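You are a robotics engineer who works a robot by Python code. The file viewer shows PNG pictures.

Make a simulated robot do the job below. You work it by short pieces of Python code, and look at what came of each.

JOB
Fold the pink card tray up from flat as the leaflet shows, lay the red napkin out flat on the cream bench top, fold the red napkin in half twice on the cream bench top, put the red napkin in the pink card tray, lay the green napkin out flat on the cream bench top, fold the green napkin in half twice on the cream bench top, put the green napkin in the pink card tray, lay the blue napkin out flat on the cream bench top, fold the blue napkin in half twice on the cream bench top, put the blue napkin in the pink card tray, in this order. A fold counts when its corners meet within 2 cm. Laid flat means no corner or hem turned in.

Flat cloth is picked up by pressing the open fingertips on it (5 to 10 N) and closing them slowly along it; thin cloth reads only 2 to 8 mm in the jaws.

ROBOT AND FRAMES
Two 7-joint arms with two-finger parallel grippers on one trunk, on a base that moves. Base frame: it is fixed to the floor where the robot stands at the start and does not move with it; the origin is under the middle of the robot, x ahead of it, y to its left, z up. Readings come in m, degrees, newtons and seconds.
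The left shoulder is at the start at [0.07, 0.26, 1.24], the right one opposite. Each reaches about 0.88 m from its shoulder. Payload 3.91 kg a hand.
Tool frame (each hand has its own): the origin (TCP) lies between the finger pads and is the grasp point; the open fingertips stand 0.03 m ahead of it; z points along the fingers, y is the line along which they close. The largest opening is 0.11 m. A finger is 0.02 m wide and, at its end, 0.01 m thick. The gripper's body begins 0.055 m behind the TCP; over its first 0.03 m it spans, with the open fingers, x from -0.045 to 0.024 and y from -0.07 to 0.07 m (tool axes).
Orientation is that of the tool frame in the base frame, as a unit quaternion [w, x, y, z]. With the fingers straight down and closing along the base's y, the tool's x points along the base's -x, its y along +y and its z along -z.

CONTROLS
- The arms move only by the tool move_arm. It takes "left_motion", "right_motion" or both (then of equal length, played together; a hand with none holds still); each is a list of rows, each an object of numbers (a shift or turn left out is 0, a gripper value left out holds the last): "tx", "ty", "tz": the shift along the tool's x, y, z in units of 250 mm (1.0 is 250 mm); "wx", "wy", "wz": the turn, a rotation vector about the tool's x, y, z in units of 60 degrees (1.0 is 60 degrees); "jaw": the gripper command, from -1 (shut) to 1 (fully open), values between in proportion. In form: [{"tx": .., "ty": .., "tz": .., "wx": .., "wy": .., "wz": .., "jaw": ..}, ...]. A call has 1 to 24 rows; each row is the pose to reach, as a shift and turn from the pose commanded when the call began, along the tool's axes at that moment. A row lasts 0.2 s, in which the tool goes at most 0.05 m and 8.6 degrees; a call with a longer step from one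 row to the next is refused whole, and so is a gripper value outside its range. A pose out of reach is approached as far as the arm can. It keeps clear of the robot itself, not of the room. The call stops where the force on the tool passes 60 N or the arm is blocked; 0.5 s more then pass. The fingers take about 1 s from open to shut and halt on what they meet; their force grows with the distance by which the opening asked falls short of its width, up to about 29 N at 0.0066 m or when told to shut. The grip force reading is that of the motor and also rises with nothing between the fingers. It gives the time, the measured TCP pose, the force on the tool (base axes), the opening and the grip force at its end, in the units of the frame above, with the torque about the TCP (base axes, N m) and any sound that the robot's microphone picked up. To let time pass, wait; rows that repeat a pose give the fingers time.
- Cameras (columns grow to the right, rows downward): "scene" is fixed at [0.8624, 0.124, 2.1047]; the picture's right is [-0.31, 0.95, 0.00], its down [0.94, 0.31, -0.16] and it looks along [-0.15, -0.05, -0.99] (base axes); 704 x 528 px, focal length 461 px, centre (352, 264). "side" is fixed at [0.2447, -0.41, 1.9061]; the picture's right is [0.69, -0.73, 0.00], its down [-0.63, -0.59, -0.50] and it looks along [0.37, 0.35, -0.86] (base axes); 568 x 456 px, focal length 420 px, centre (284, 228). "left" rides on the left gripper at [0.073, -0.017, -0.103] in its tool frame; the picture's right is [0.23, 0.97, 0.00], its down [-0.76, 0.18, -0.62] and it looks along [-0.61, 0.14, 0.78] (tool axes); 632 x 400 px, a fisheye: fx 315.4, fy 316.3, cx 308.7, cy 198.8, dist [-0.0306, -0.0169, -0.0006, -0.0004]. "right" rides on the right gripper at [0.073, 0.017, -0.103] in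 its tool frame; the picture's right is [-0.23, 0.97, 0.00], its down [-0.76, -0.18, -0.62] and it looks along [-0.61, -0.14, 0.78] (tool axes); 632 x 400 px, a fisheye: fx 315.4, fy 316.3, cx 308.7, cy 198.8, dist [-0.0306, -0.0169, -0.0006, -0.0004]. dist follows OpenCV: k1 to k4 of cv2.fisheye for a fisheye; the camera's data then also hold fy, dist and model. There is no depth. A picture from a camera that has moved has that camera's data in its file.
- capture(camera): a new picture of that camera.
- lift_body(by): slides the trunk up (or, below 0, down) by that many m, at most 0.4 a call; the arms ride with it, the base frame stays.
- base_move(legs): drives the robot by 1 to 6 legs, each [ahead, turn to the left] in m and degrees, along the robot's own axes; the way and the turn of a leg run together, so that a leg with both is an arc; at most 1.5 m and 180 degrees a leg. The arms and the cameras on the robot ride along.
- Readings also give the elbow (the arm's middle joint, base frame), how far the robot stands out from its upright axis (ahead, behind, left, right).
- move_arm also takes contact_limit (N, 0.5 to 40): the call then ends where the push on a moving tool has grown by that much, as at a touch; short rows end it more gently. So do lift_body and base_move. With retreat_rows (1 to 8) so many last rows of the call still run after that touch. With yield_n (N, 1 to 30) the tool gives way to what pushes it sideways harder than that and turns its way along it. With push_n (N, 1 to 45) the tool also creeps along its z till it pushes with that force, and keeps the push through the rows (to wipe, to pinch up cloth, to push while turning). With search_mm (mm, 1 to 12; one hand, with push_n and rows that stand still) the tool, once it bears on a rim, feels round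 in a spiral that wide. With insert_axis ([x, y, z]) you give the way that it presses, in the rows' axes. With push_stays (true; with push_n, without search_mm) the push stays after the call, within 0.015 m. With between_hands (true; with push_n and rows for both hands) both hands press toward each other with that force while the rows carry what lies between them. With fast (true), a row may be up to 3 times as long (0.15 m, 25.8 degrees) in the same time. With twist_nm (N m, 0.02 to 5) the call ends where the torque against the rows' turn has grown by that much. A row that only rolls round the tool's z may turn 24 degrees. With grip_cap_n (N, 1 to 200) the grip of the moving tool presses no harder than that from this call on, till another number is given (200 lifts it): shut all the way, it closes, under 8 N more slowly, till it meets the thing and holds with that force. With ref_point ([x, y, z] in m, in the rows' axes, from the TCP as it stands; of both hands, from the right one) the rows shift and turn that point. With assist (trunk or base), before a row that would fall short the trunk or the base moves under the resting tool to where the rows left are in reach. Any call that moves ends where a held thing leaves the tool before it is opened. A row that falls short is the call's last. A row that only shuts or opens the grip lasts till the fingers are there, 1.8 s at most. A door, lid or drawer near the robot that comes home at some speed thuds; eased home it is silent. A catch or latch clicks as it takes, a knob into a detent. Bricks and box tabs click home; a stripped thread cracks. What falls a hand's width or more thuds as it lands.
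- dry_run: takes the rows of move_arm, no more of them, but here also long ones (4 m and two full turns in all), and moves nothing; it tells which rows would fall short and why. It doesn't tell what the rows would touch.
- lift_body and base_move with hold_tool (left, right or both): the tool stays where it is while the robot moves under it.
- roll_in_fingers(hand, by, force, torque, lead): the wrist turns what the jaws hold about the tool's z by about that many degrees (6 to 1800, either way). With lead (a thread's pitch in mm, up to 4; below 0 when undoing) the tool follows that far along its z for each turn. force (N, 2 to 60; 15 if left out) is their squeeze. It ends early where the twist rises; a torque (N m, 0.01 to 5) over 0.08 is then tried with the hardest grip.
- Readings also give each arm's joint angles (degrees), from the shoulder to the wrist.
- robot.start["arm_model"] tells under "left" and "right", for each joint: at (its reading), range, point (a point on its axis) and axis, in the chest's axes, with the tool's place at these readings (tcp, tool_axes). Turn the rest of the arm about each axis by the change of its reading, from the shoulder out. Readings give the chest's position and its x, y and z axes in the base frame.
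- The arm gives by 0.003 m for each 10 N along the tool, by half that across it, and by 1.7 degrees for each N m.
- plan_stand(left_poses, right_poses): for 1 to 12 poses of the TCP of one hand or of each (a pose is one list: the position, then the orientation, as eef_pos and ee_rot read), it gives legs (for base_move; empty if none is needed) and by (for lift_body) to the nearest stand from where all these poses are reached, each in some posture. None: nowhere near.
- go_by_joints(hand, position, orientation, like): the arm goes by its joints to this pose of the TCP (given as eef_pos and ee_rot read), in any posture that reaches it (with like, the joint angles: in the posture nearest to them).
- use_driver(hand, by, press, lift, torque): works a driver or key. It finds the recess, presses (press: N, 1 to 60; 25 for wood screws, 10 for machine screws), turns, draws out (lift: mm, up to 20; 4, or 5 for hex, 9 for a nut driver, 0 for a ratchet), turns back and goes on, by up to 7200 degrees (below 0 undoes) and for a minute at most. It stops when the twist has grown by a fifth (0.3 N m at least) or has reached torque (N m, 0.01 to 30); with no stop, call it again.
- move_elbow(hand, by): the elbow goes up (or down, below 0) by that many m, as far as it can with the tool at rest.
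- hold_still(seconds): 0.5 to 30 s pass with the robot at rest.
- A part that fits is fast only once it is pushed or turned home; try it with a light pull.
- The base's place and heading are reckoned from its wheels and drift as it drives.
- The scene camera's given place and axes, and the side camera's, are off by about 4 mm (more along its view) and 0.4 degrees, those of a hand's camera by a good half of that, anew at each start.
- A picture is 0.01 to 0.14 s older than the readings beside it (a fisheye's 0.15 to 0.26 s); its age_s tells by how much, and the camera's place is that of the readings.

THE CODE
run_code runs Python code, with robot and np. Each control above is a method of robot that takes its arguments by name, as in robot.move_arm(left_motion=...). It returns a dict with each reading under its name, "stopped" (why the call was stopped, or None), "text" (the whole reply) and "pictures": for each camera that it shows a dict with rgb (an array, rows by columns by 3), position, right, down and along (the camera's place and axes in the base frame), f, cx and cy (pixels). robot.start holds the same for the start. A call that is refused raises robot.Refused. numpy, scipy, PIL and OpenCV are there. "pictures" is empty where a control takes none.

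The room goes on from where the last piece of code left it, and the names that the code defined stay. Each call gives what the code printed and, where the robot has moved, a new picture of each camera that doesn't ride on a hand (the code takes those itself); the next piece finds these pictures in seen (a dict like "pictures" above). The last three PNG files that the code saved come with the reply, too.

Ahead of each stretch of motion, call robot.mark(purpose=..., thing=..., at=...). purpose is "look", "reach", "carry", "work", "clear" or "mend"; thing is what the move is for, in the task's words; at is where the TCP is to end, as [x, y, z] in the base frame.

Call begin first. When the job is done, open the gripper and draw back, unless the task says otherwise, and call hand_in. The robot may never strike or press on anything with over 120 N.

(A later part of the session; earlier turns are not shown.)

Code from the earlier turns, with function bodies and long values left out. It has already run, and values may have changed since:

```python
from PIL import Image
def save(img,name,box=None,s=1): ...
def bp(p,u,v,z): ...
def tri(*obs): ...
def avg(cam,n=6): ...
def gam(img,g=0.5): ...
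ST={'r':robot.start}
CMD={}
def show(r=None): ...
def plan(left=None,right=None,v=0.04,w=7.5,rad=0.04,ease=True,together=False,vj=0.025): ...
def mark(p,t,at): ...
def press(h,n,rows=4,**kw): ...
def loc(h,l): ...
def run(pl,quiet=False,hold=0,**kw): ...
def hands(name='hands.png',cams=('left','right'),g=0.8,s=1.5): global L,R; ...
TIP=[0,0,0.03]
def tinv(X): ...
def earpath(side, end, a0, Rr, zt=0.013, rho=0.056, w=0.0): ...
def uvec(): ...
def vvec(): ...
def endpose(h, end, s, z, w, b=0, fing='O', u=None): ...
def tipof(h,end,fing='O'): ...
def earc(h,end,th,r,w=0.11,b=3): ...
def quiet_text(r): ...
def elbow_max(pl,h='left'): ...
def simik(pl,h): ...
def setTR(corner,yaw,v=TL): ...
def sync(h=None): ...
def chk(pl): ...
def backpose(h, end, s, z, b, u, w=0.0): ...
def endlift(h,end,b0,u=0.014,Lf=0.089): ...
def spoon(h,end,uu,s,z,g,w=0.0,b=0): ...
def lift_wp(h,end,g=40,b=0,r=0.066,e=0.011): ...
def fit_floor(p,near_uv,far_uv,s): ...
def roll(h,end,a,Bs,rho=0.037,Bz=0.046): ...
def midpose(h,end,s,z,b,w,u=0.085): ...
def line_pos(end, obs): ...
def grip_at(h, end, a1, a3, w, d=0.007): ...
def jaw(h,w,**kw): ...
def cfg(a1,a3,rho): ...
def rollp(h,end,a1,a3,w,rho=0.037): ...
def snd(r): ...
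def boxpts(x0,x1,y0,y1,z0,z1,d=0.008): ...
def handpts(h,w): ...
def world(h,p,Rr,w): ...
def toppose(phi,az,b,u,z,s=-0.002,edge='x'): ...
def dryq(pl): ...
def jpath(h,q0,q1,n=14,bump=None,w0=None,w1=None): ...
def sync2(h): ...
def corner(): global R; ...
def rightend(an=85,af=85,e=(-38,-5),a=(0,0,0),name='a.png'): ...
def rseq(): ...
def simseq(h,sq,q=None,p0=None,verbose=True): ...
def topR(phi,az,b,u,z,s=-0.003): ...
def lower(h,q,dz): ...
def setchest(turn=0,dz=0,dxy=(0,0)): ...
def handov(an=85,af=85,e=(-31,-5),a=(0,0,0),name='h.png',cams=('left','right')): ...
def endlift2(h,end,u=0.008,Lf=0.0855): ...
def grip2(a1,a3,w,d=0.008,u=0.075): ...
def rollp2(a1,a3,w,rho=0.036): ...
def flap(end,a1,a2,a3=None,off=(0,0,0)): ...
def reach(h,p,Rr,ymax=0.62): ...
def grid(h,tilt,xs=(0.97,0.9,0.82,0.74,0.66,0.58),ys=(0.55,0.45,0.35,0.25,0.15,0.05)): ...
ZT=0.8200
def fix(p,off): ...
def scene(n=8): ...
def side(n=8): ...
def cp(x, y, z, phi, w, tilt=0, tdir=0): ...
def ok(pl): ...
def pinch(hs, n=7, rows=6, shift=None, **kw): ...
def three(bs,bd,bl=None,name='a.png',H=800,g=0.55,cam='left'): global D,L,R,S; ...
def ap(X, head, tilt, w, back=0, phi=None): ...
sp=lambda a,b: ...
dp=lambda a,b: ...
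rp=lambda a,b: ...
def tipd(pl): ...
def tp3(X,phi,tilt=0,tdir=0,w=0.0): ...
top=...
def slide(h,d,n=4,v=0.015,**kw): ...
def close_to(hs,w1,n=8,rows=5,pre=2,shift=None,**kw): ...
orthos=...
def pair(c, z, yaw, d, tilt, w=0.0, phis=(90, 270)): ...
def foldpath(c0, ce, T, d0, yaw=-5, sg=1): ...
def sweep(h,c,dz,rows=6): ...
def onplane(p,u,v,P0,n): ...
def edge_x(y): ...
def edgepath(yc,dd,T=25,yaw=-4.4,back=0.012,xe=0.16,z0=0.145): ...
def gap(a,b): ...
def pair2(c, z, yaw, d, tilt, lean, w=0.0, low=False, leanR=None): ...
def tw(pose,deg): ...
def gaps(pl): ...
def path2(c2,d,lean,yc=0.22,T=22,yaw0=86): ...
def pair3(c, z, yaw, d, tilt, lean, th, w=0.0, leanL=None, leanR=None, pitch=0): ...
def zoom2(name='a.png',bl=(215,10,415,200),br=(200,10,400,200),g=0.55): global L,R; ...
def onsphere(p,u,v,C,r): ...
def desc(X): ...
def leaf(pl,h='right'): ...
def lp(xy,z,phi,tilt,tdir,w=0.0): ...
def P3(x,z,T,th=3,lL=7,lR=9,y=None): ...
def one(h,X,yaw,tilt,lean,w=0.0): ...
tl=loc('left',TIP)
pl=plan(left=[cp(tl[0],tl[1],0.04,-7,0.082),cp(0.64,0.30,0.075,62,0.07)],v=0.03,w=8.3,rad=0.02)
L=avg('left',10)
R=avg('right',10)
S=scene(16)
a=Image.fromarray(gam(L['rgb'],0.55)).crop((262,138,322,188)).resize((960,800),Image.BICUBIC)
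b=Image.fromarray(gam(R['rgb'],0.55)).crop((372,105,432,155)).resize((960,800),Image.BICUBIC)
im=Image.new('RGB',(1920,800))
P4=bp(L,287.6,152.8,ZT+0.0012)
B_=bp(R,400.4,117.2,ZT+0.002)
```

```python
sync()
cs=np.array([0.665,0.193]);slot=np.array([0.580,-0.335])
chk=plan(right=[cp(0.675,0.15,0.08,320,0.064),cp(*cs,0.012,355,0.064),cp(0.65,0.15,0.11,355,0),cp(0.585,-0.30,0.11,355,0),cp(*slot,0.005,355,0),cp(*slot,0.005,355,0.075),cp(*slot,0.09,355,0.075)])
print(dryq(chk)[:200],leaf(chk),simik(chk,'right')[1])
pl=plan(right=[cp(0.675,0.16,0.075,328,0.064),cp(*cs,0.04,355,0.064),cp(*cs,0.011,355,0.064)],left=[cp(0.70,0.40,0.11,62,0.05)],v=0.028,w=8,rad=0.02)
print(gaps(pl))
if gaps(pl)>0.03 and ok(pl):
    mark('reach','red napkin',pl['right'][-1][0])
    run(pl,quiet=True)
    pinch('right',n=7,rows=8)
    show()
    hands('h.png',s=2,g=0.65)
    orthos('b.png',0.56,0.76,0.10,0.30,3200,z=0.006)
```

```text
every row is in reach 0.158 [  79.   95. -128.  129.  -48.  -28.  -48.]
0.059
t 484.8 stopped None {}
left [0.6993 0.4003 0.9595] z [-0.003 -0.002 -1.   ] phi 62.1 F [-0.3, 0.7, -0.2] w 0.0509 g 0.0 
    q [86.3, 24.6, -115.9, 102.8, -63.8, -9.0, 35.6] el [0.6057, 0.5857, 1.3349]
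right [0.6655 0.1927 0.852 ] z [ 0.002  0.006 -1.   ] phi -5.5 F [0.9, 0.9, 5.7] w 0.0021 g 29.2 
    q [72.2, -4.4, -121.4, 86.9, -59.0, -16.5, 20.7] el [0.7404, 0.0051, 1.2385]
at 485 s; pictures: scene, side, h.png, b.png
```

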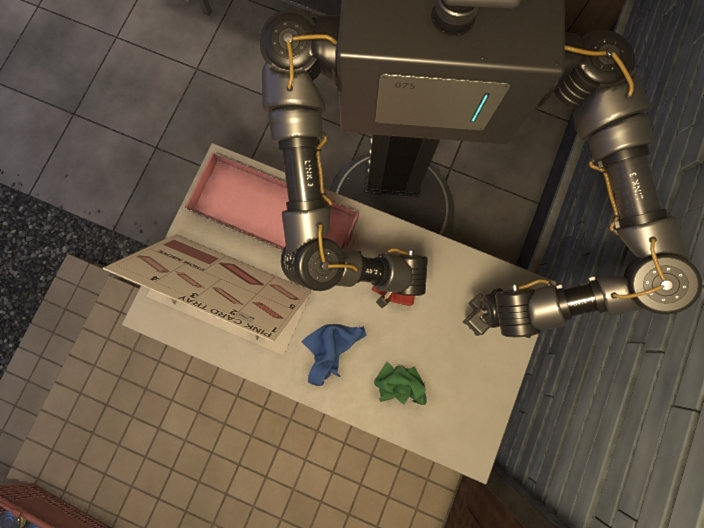

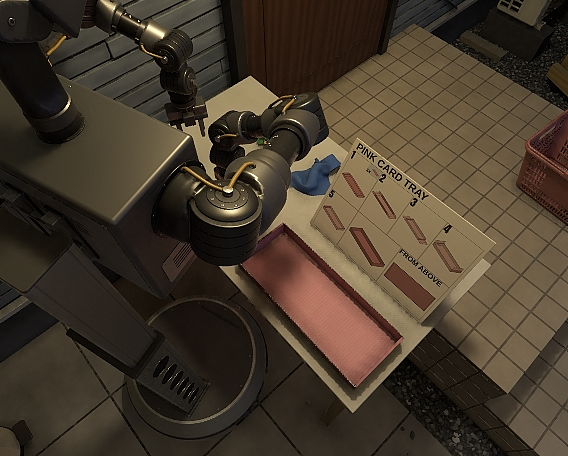

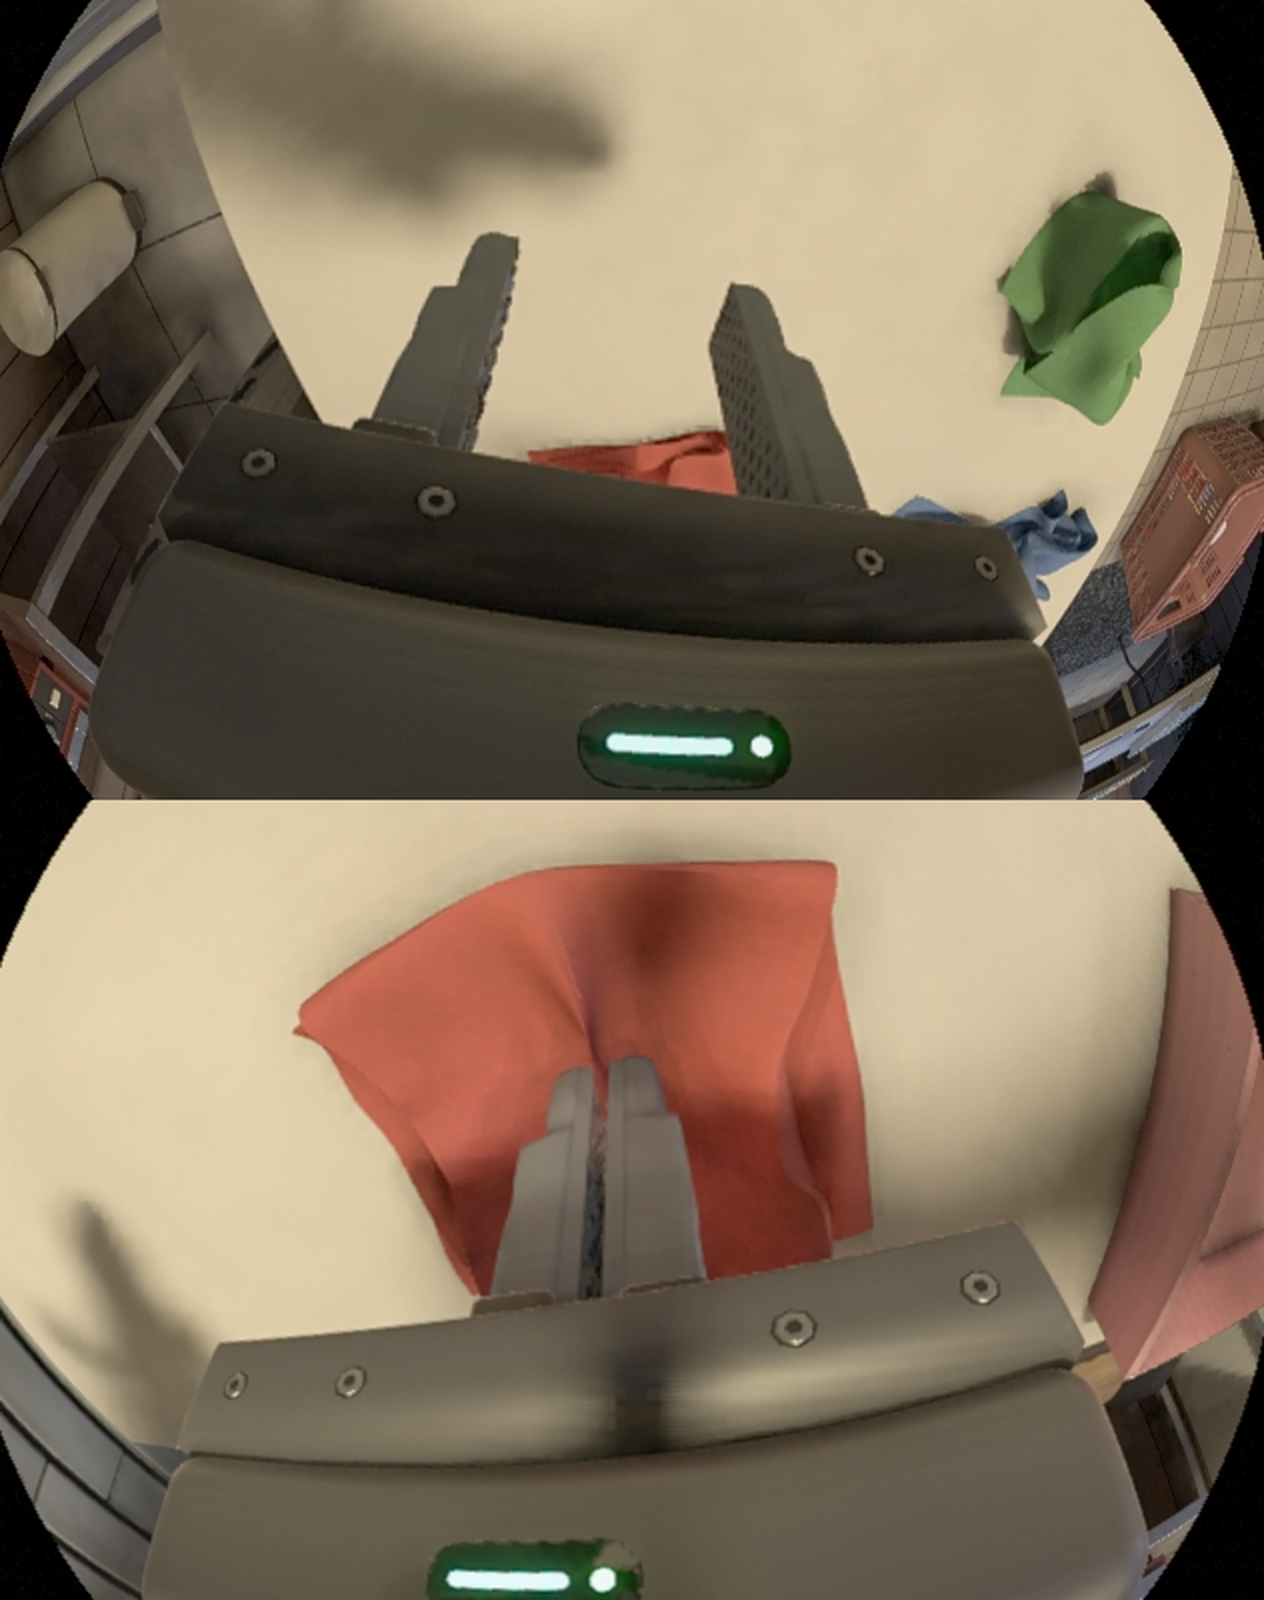

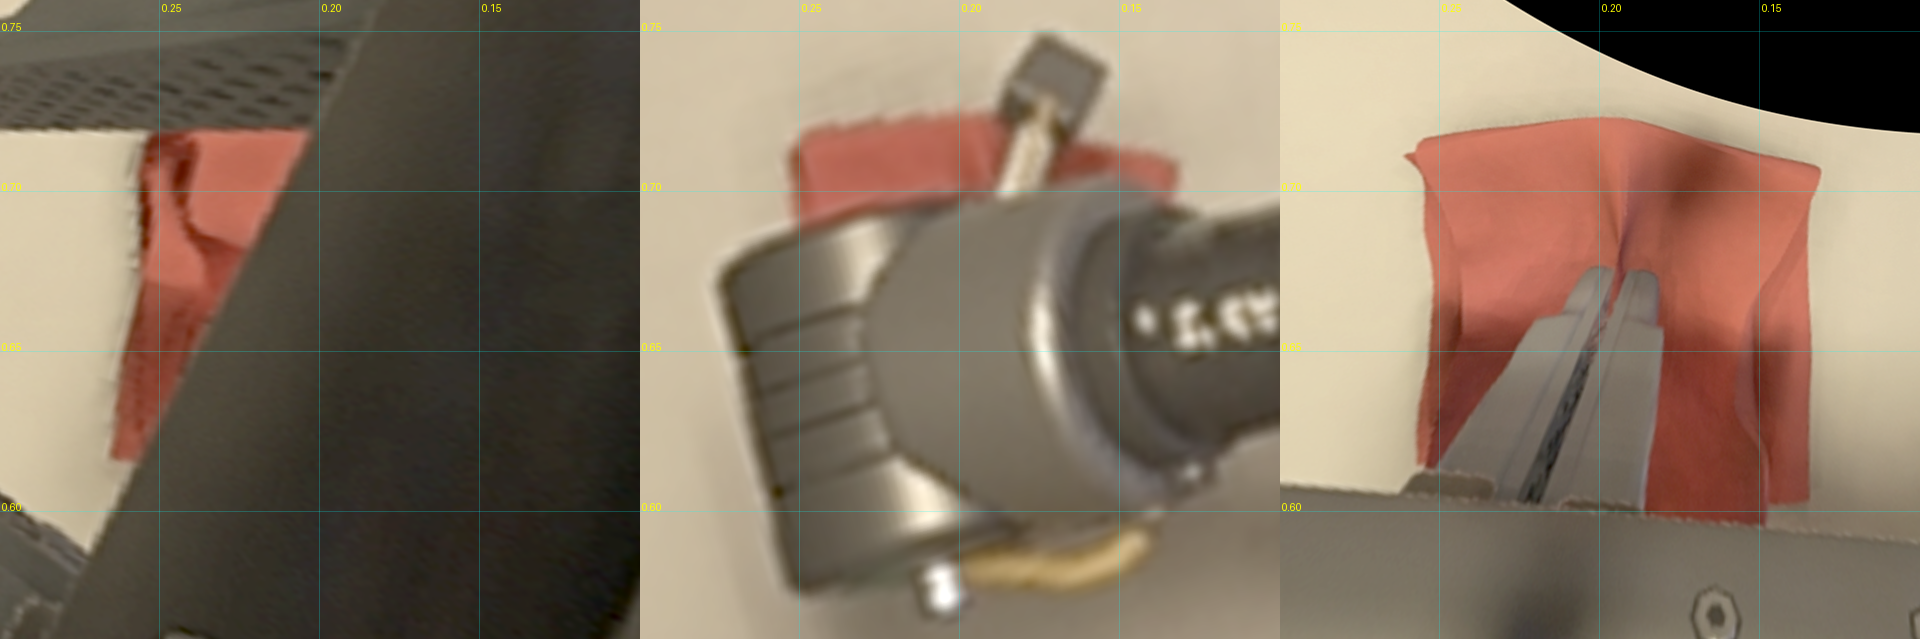

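```python
import inspect
print(ST['r']['text'][:2500])
S=scene(3); D=side(3)
orthos('o1.png',0.52,0.80,0.05,0.33,3000,ZT+0.004)
hands('h1.png')
```

```text
time: 484.8
left_eef_pos: [0.6993, 0.4003, 0.9595]
left_ee_rot: [0.0, 0.857, 0.516, -0.002]
left_contact_force: [-0.3, 0.7, -0.2]
left_mean force: [-0.07, -0.07, 0.02]
left_wrist_torque: [-0.02, 0.0, -0.01]
left_width: 0.0509
left_finger_force: 0.0
left_joint angles: [86.3, 24.6, -115.9, 102.8, -63.8, -9.0, 35.6]
left_elbow: [0.6057, 0.5857, 1.3349]
right_eef_pos: [0.6655, 0.1927, 0.852]
right_ee_rot: [-0.003, 0.999, -0.048, 0.001]
right_contact_force: [0.9, 0.9, 5.7]
right_mean force: [-0.03, -0.08, 4.45]
right_wrist_torque: [0.02, 0.02, 0.0]
right_width: 0.0021
right_finger_force: 29.2
right_joint angles: [72.2, -4.4, -121.4, 86.9, -59.0, -16.5, 20.7]
right_elbow: [0.7404, 0.0051, 1.2385]
right joints allow a turn about the tool's z of: [160.0, -200.0]
trunk travel left (down, up): [-0.88, 0.06]
robot x, y, heading: [0.288, 0.1048, 13.4]
stands out: [0.539, 0.284, 0.466, 0.323]
chest position: [0.2853, 0.1072, 1.3698]
chest axes: [[0.9725, 0.2329, 0.0], [-0.2329, 0.9725, -0.0002], [0.0, 0.0002, 1.0]]
stops so far: 2, the hardest at 84 N
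at 485 s; pictures: h1.png
```

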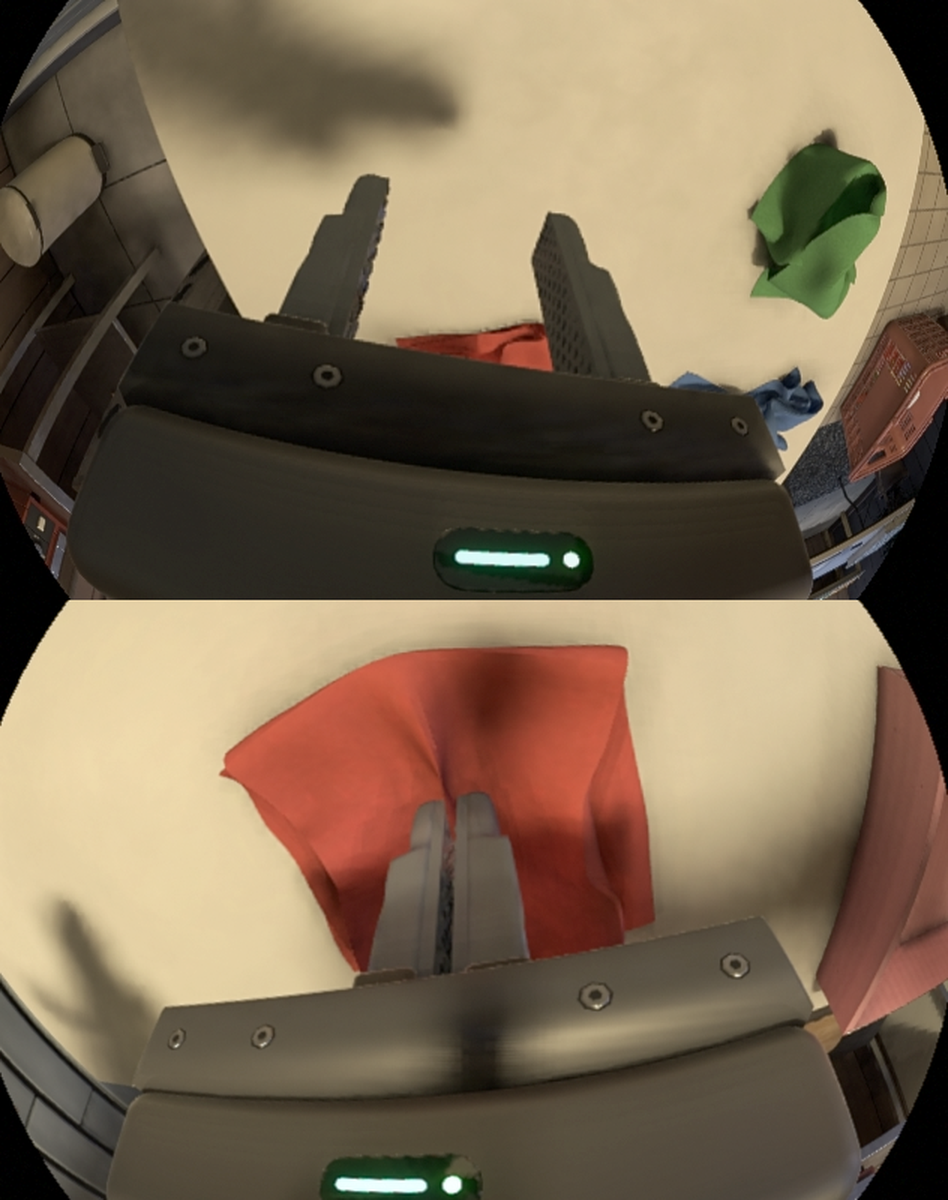

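```python
three((250,90,430,240),(150,130,400,340),None,'t1.png')
```

```text
x0 0 x0 960
at 485 s; pictures: t1.png
```

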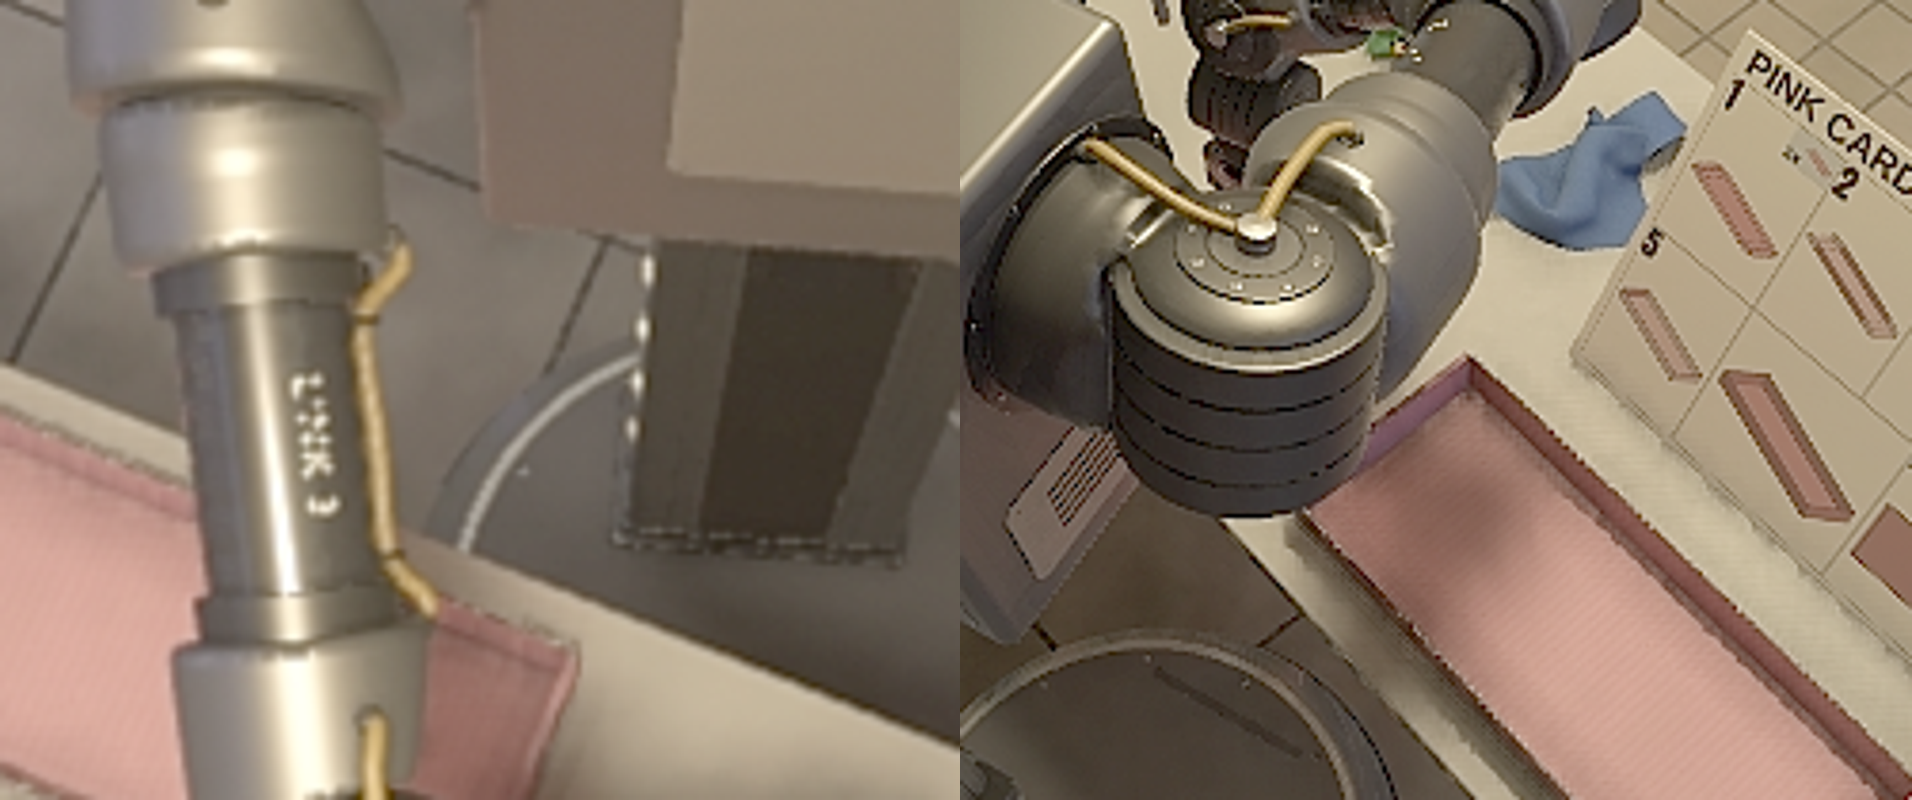

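```python
mark('mend','red napkin',[0.6655,0.1927,0.852])
close_to('right',0.064,n=6,rows=7,pre=1)
show()
hands('h1.png')
```

```text
t 488.0 stopped None {}
left [0.6991 0.4    0.9598] z [-0.003 -0.002 -1.   ] phi 62.1 F [-0.3, -0.5, 0.2] w 0.0509 g 0.1 
    q [86.3, 24.6, -115.9, 102.8, -63.8, -9.0, 35.6] el [0.6044, 0.5862, 1.3329]
right [0.665  0.1917 0.8519] z [ 0.002  0.004 -1.   ] phi -5.5 F [-0.7, -1.9, 6.2] w 0.0631 g 0.2 
    q [72.2, -4.4, -121.3, 86.8, -59.2, -16.3, 20.6] el [0.7404, 0.0051, 1.2385]
at 488 s; pictures: scene, side, h1.png
```

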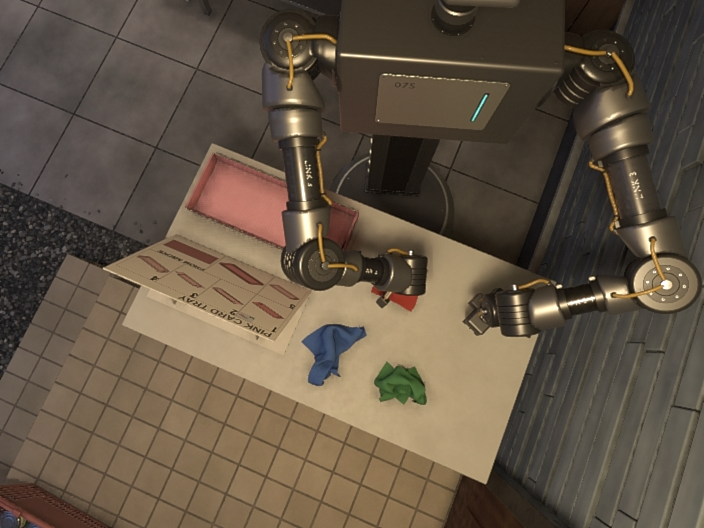

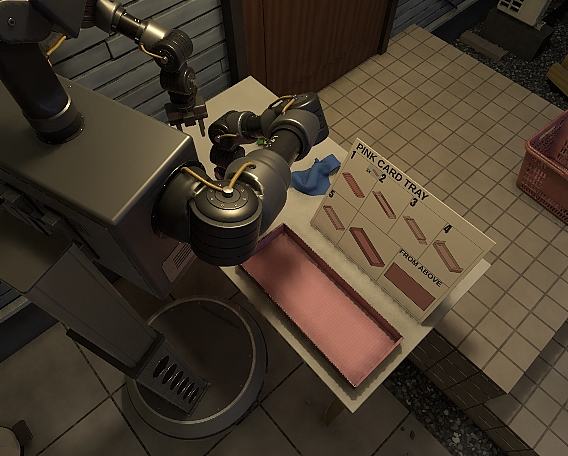

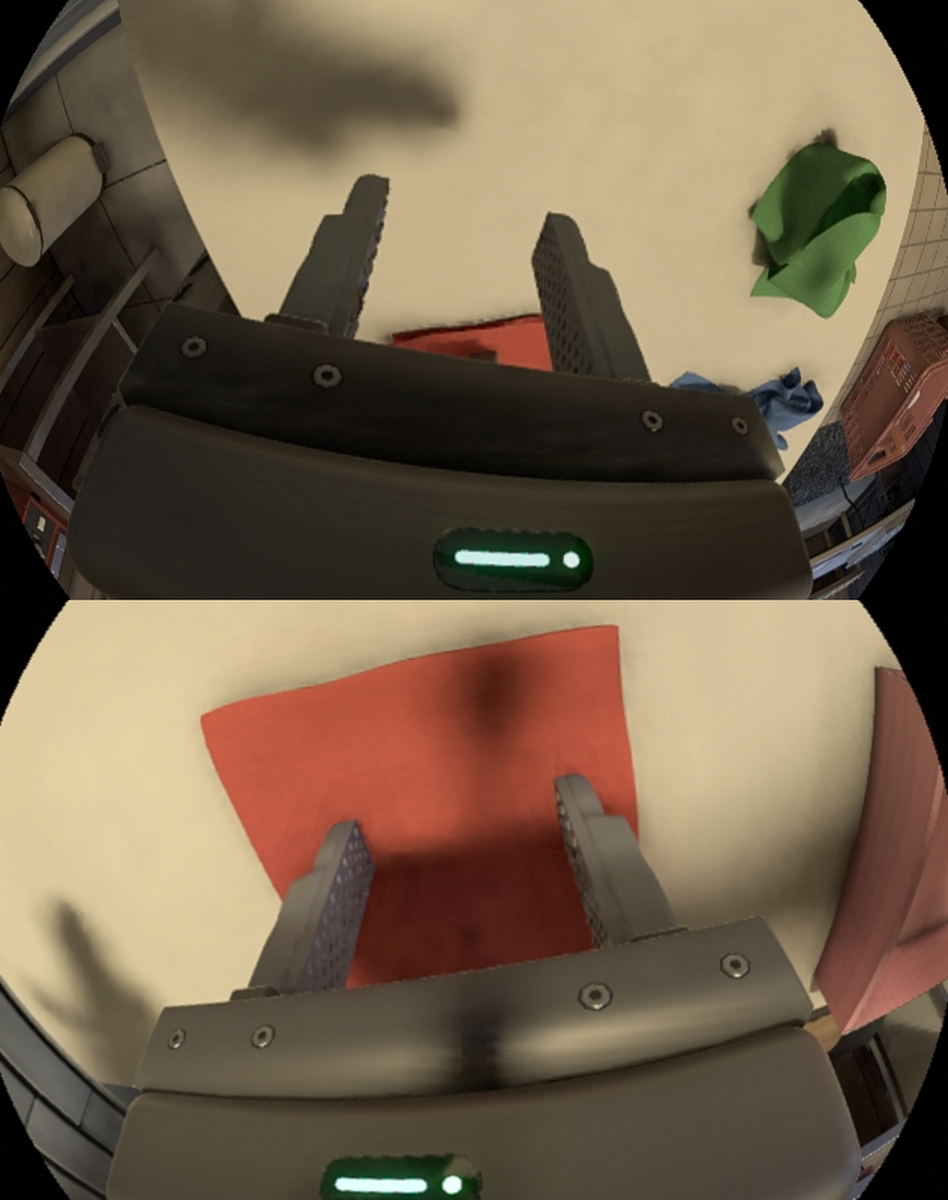

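```python
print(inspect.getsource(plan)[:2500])
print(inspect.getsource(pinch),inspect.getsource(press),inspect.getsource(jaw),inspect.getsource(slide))
p,Rr,w=CMD['right']
a=(p+[0,0,0.022],Rr,w)
b=cp(0.712,0.187,0.045,265,0.05)
pl=plan(right=[a,b])
print(ok(pl),len(pl['right']),leaf(pl))
```

```text
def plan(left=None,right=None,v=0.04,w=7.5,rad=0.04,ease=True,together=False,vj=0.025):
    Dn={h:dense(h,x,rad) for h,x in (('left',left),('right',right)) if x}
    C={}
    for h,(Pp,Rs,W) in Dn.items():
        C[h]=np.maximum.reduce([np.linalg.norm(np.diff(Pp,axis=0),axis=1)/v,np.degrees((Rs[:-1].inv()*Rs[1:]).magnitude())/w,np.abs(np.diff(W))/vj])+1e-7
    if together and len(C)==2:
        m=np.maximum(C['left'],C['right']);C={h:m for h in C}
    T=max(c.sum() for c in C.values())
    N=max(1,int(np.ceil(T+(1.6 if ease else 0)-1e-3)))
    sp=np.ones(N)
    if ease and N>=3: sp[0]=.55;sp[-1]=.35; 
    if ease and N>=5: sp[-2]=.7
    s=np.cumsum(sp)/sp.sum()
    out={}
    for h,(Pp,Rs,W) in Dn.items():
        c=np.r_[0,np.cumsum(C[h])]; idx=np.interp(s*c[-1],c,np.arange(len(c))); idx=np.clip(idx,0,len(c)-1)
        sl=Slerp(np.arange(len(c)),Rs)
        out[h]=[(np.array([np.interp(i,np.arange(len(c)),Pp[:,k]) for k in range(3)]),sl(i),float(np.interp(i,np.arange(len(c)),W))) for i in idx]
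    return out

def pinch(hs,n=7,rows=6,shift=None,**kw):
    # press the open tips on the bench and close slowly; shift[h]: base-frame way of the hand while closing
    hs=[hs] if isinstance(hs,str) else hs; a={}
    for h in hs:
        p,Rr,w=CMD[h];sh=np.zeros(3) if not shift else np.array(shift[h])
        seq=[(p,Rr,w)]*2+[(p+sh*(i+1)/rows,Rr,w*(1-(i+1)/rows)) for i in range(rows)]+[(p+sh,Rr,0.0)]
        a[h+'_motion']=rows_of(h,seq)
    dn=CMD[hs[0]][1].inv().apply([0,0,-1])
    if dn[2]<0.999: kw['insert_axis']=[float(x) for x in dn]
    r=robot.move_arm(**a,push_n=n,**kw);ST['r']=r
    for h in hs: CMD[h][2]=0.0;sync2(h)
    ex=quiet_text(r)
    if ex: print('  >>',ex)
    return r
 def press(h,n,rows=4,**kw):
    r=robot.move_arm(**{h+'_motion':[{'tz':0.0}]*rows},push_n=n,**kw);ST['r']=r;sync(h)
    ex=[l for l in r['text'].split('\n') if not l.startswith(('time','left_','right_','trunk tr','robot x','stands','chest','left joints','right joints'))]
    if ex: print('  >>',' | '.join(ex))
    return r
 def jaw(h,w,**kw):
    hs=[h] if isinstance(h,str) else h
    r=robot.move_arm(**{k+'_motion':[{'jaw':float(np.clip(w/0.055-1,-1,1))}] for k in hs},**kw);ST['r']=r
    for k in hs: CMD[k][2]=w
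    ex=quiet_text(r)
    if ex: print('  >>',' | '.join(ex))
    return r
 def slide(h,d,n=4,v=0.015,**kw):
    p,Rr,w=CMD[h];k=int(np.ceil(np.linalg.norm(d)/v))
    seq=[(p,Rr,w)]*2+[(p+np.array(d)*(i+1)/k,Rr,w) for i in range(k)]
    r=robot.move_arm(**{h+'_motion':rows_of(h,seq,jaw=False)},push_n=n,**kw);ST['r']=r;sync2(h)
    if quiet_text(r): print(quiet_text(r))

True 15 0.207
at 488 s; pictures: scene, side
```

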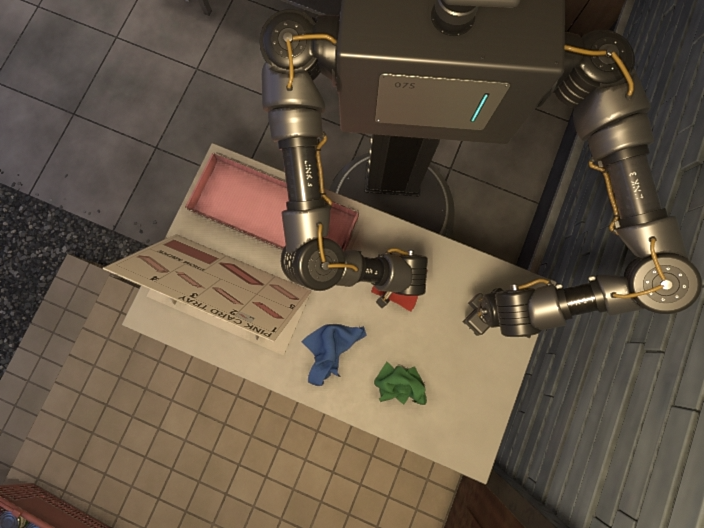

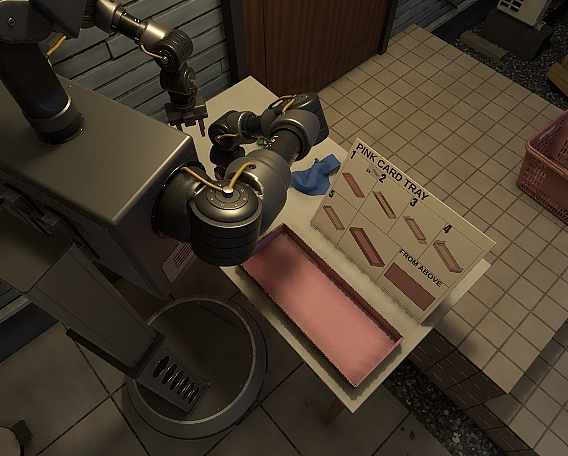

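```python
R0=avg('right',4)
mark('reach','red napkin',b[0])
run(pl)
hands('h1.png')
orthos('o1.png',0.56,0.78,0.09,0.31,2900,0.003)
```

```text
t 491.6 stopped None {}
left [0.6995 0.4002 0.9595] z [-0.003 -0.002 -1.   ] phi 62.1 F [0.3, 0.7, -0.4] w 0.0509 g 0.1 
    q [86.2, 24.5, -115.9, 102.7, -63.7, -9.0, 35.5] el [0.6044, 0.5862, 1.3329]
right [0.7132 0.1888 0.8957] z [ 0.003 -0.    -1.   ] phi -94.6 F [1.3, -0.8, -0.9] w 0.0506 g 0.0 
    q [72.1, 1.1, -108.4, 85.3, -69.9, -16.4, 102.4] el [0.7529, -0.0273, 1.2454]
at 492 s; pictures: scene, side, h1.png, o1.png
```

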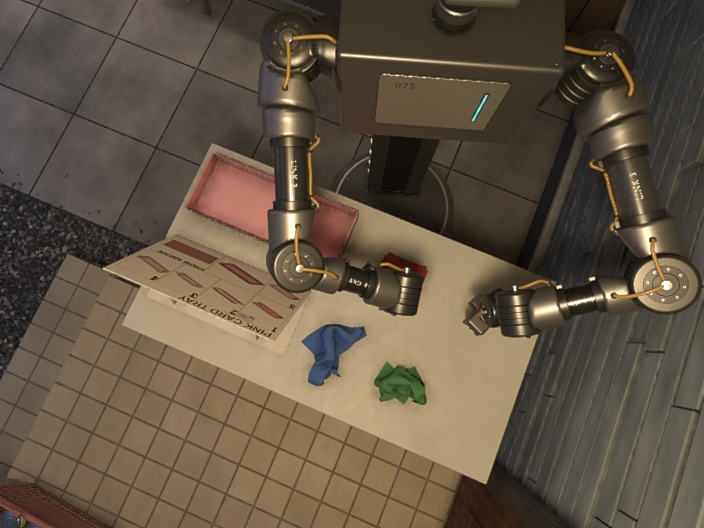

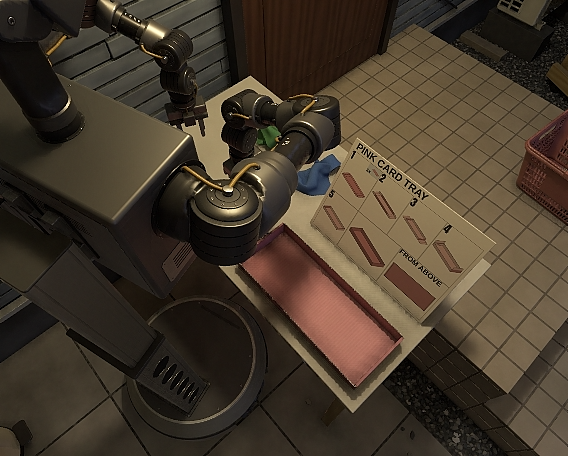

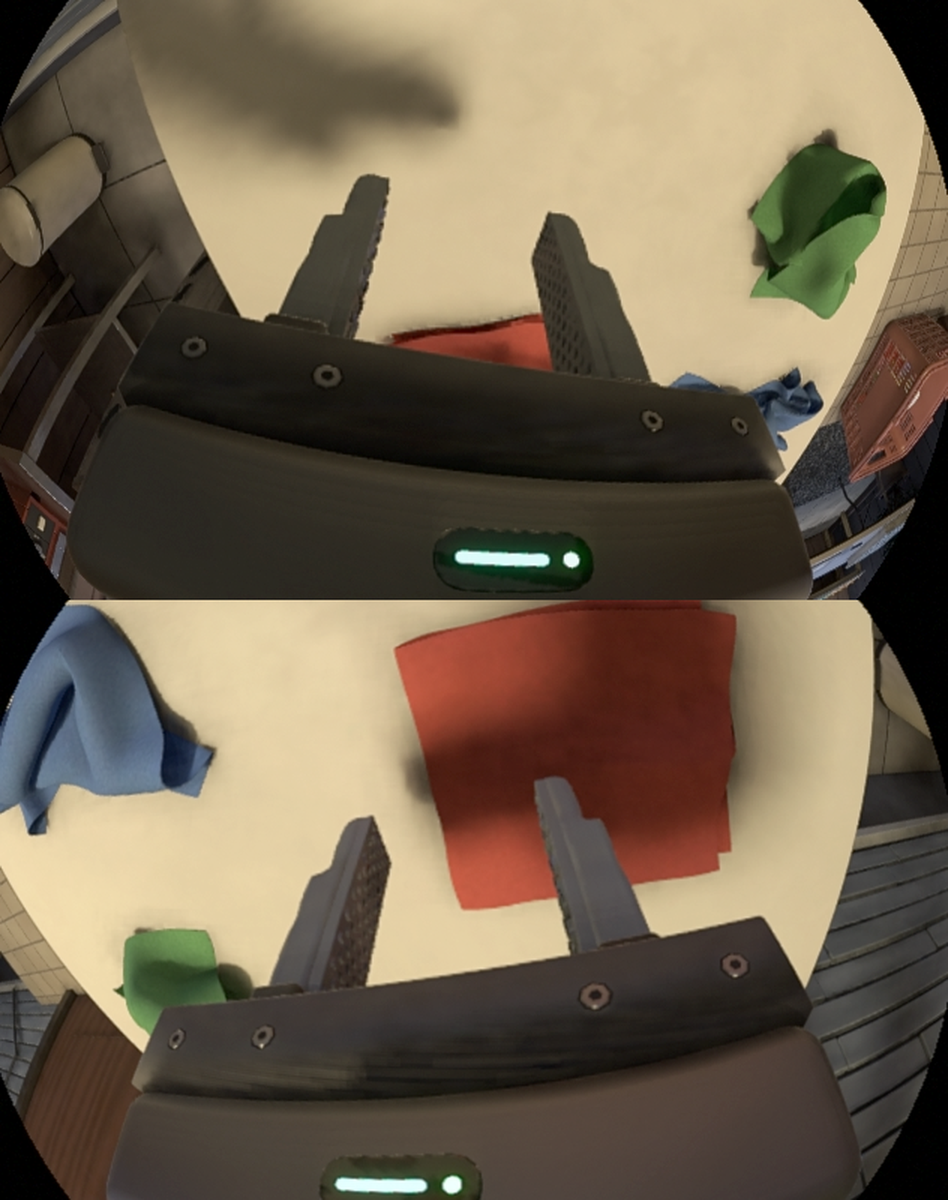

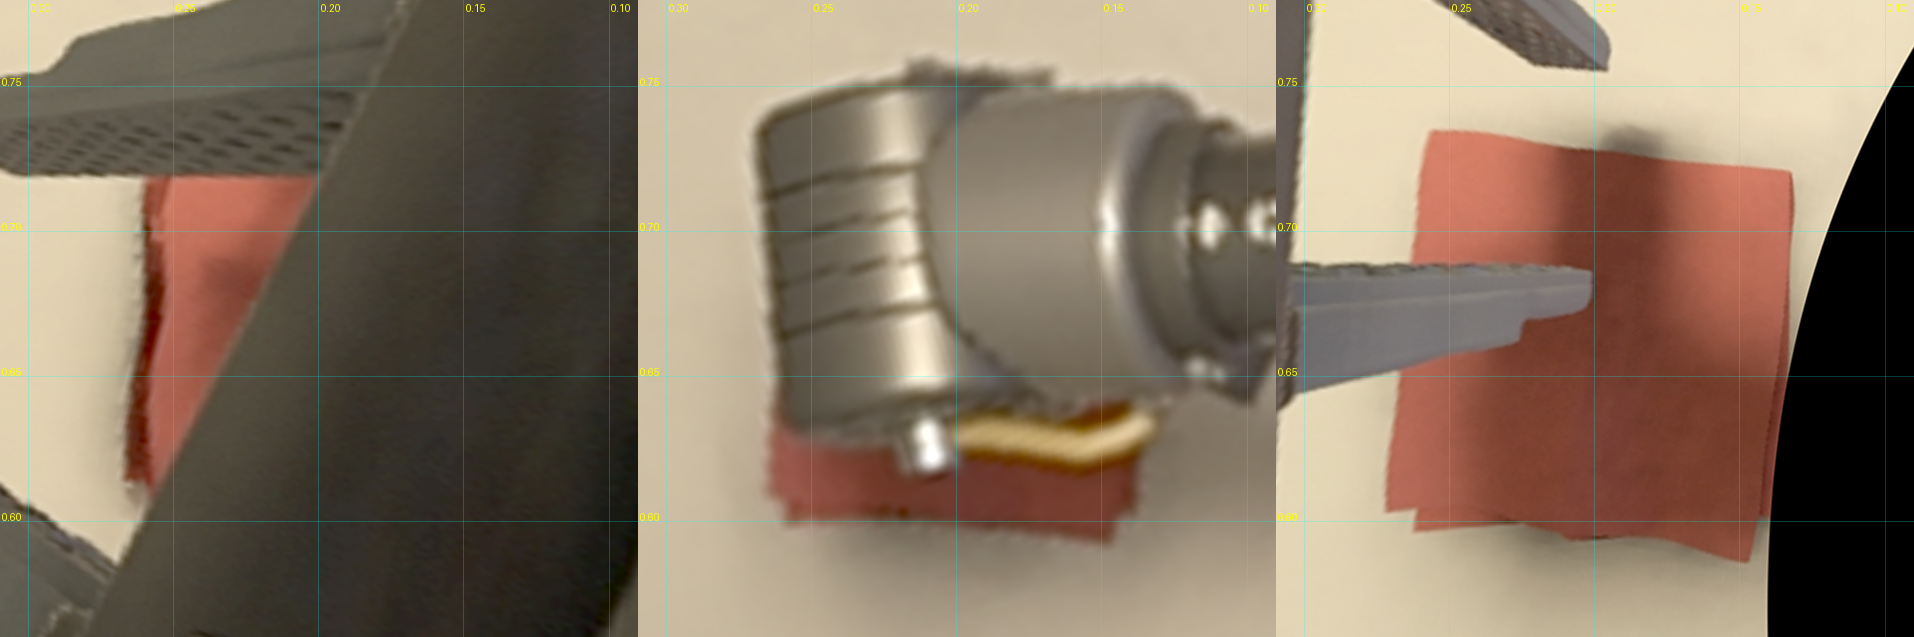

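```python
for a_,b_ in (((134.7,78.7),(308.7,205.3)),((412,17.3),(264,32))):
    X,e=tri((R0,*a_),(R,*b_));print(X-[0,0,ZT],e)
R=avg('right',6)
im=Image.fromarray(gam(R['rgb'],0.6)).crop((240,0,520,220)).resize((1680,1320),Image.LANCZOS);im.save('z1.png')
save(gam(R0['rgb'],0.6),'z0.png',(110,0,450,200),5)
```

```text
[0.733  0.2549 0.0069] [0.0018, 0.0018]
[0.7173 0.1326 0.0123] [0.0015, 0.0015]
at 492 s; pictures: z1.png, z0.png
```

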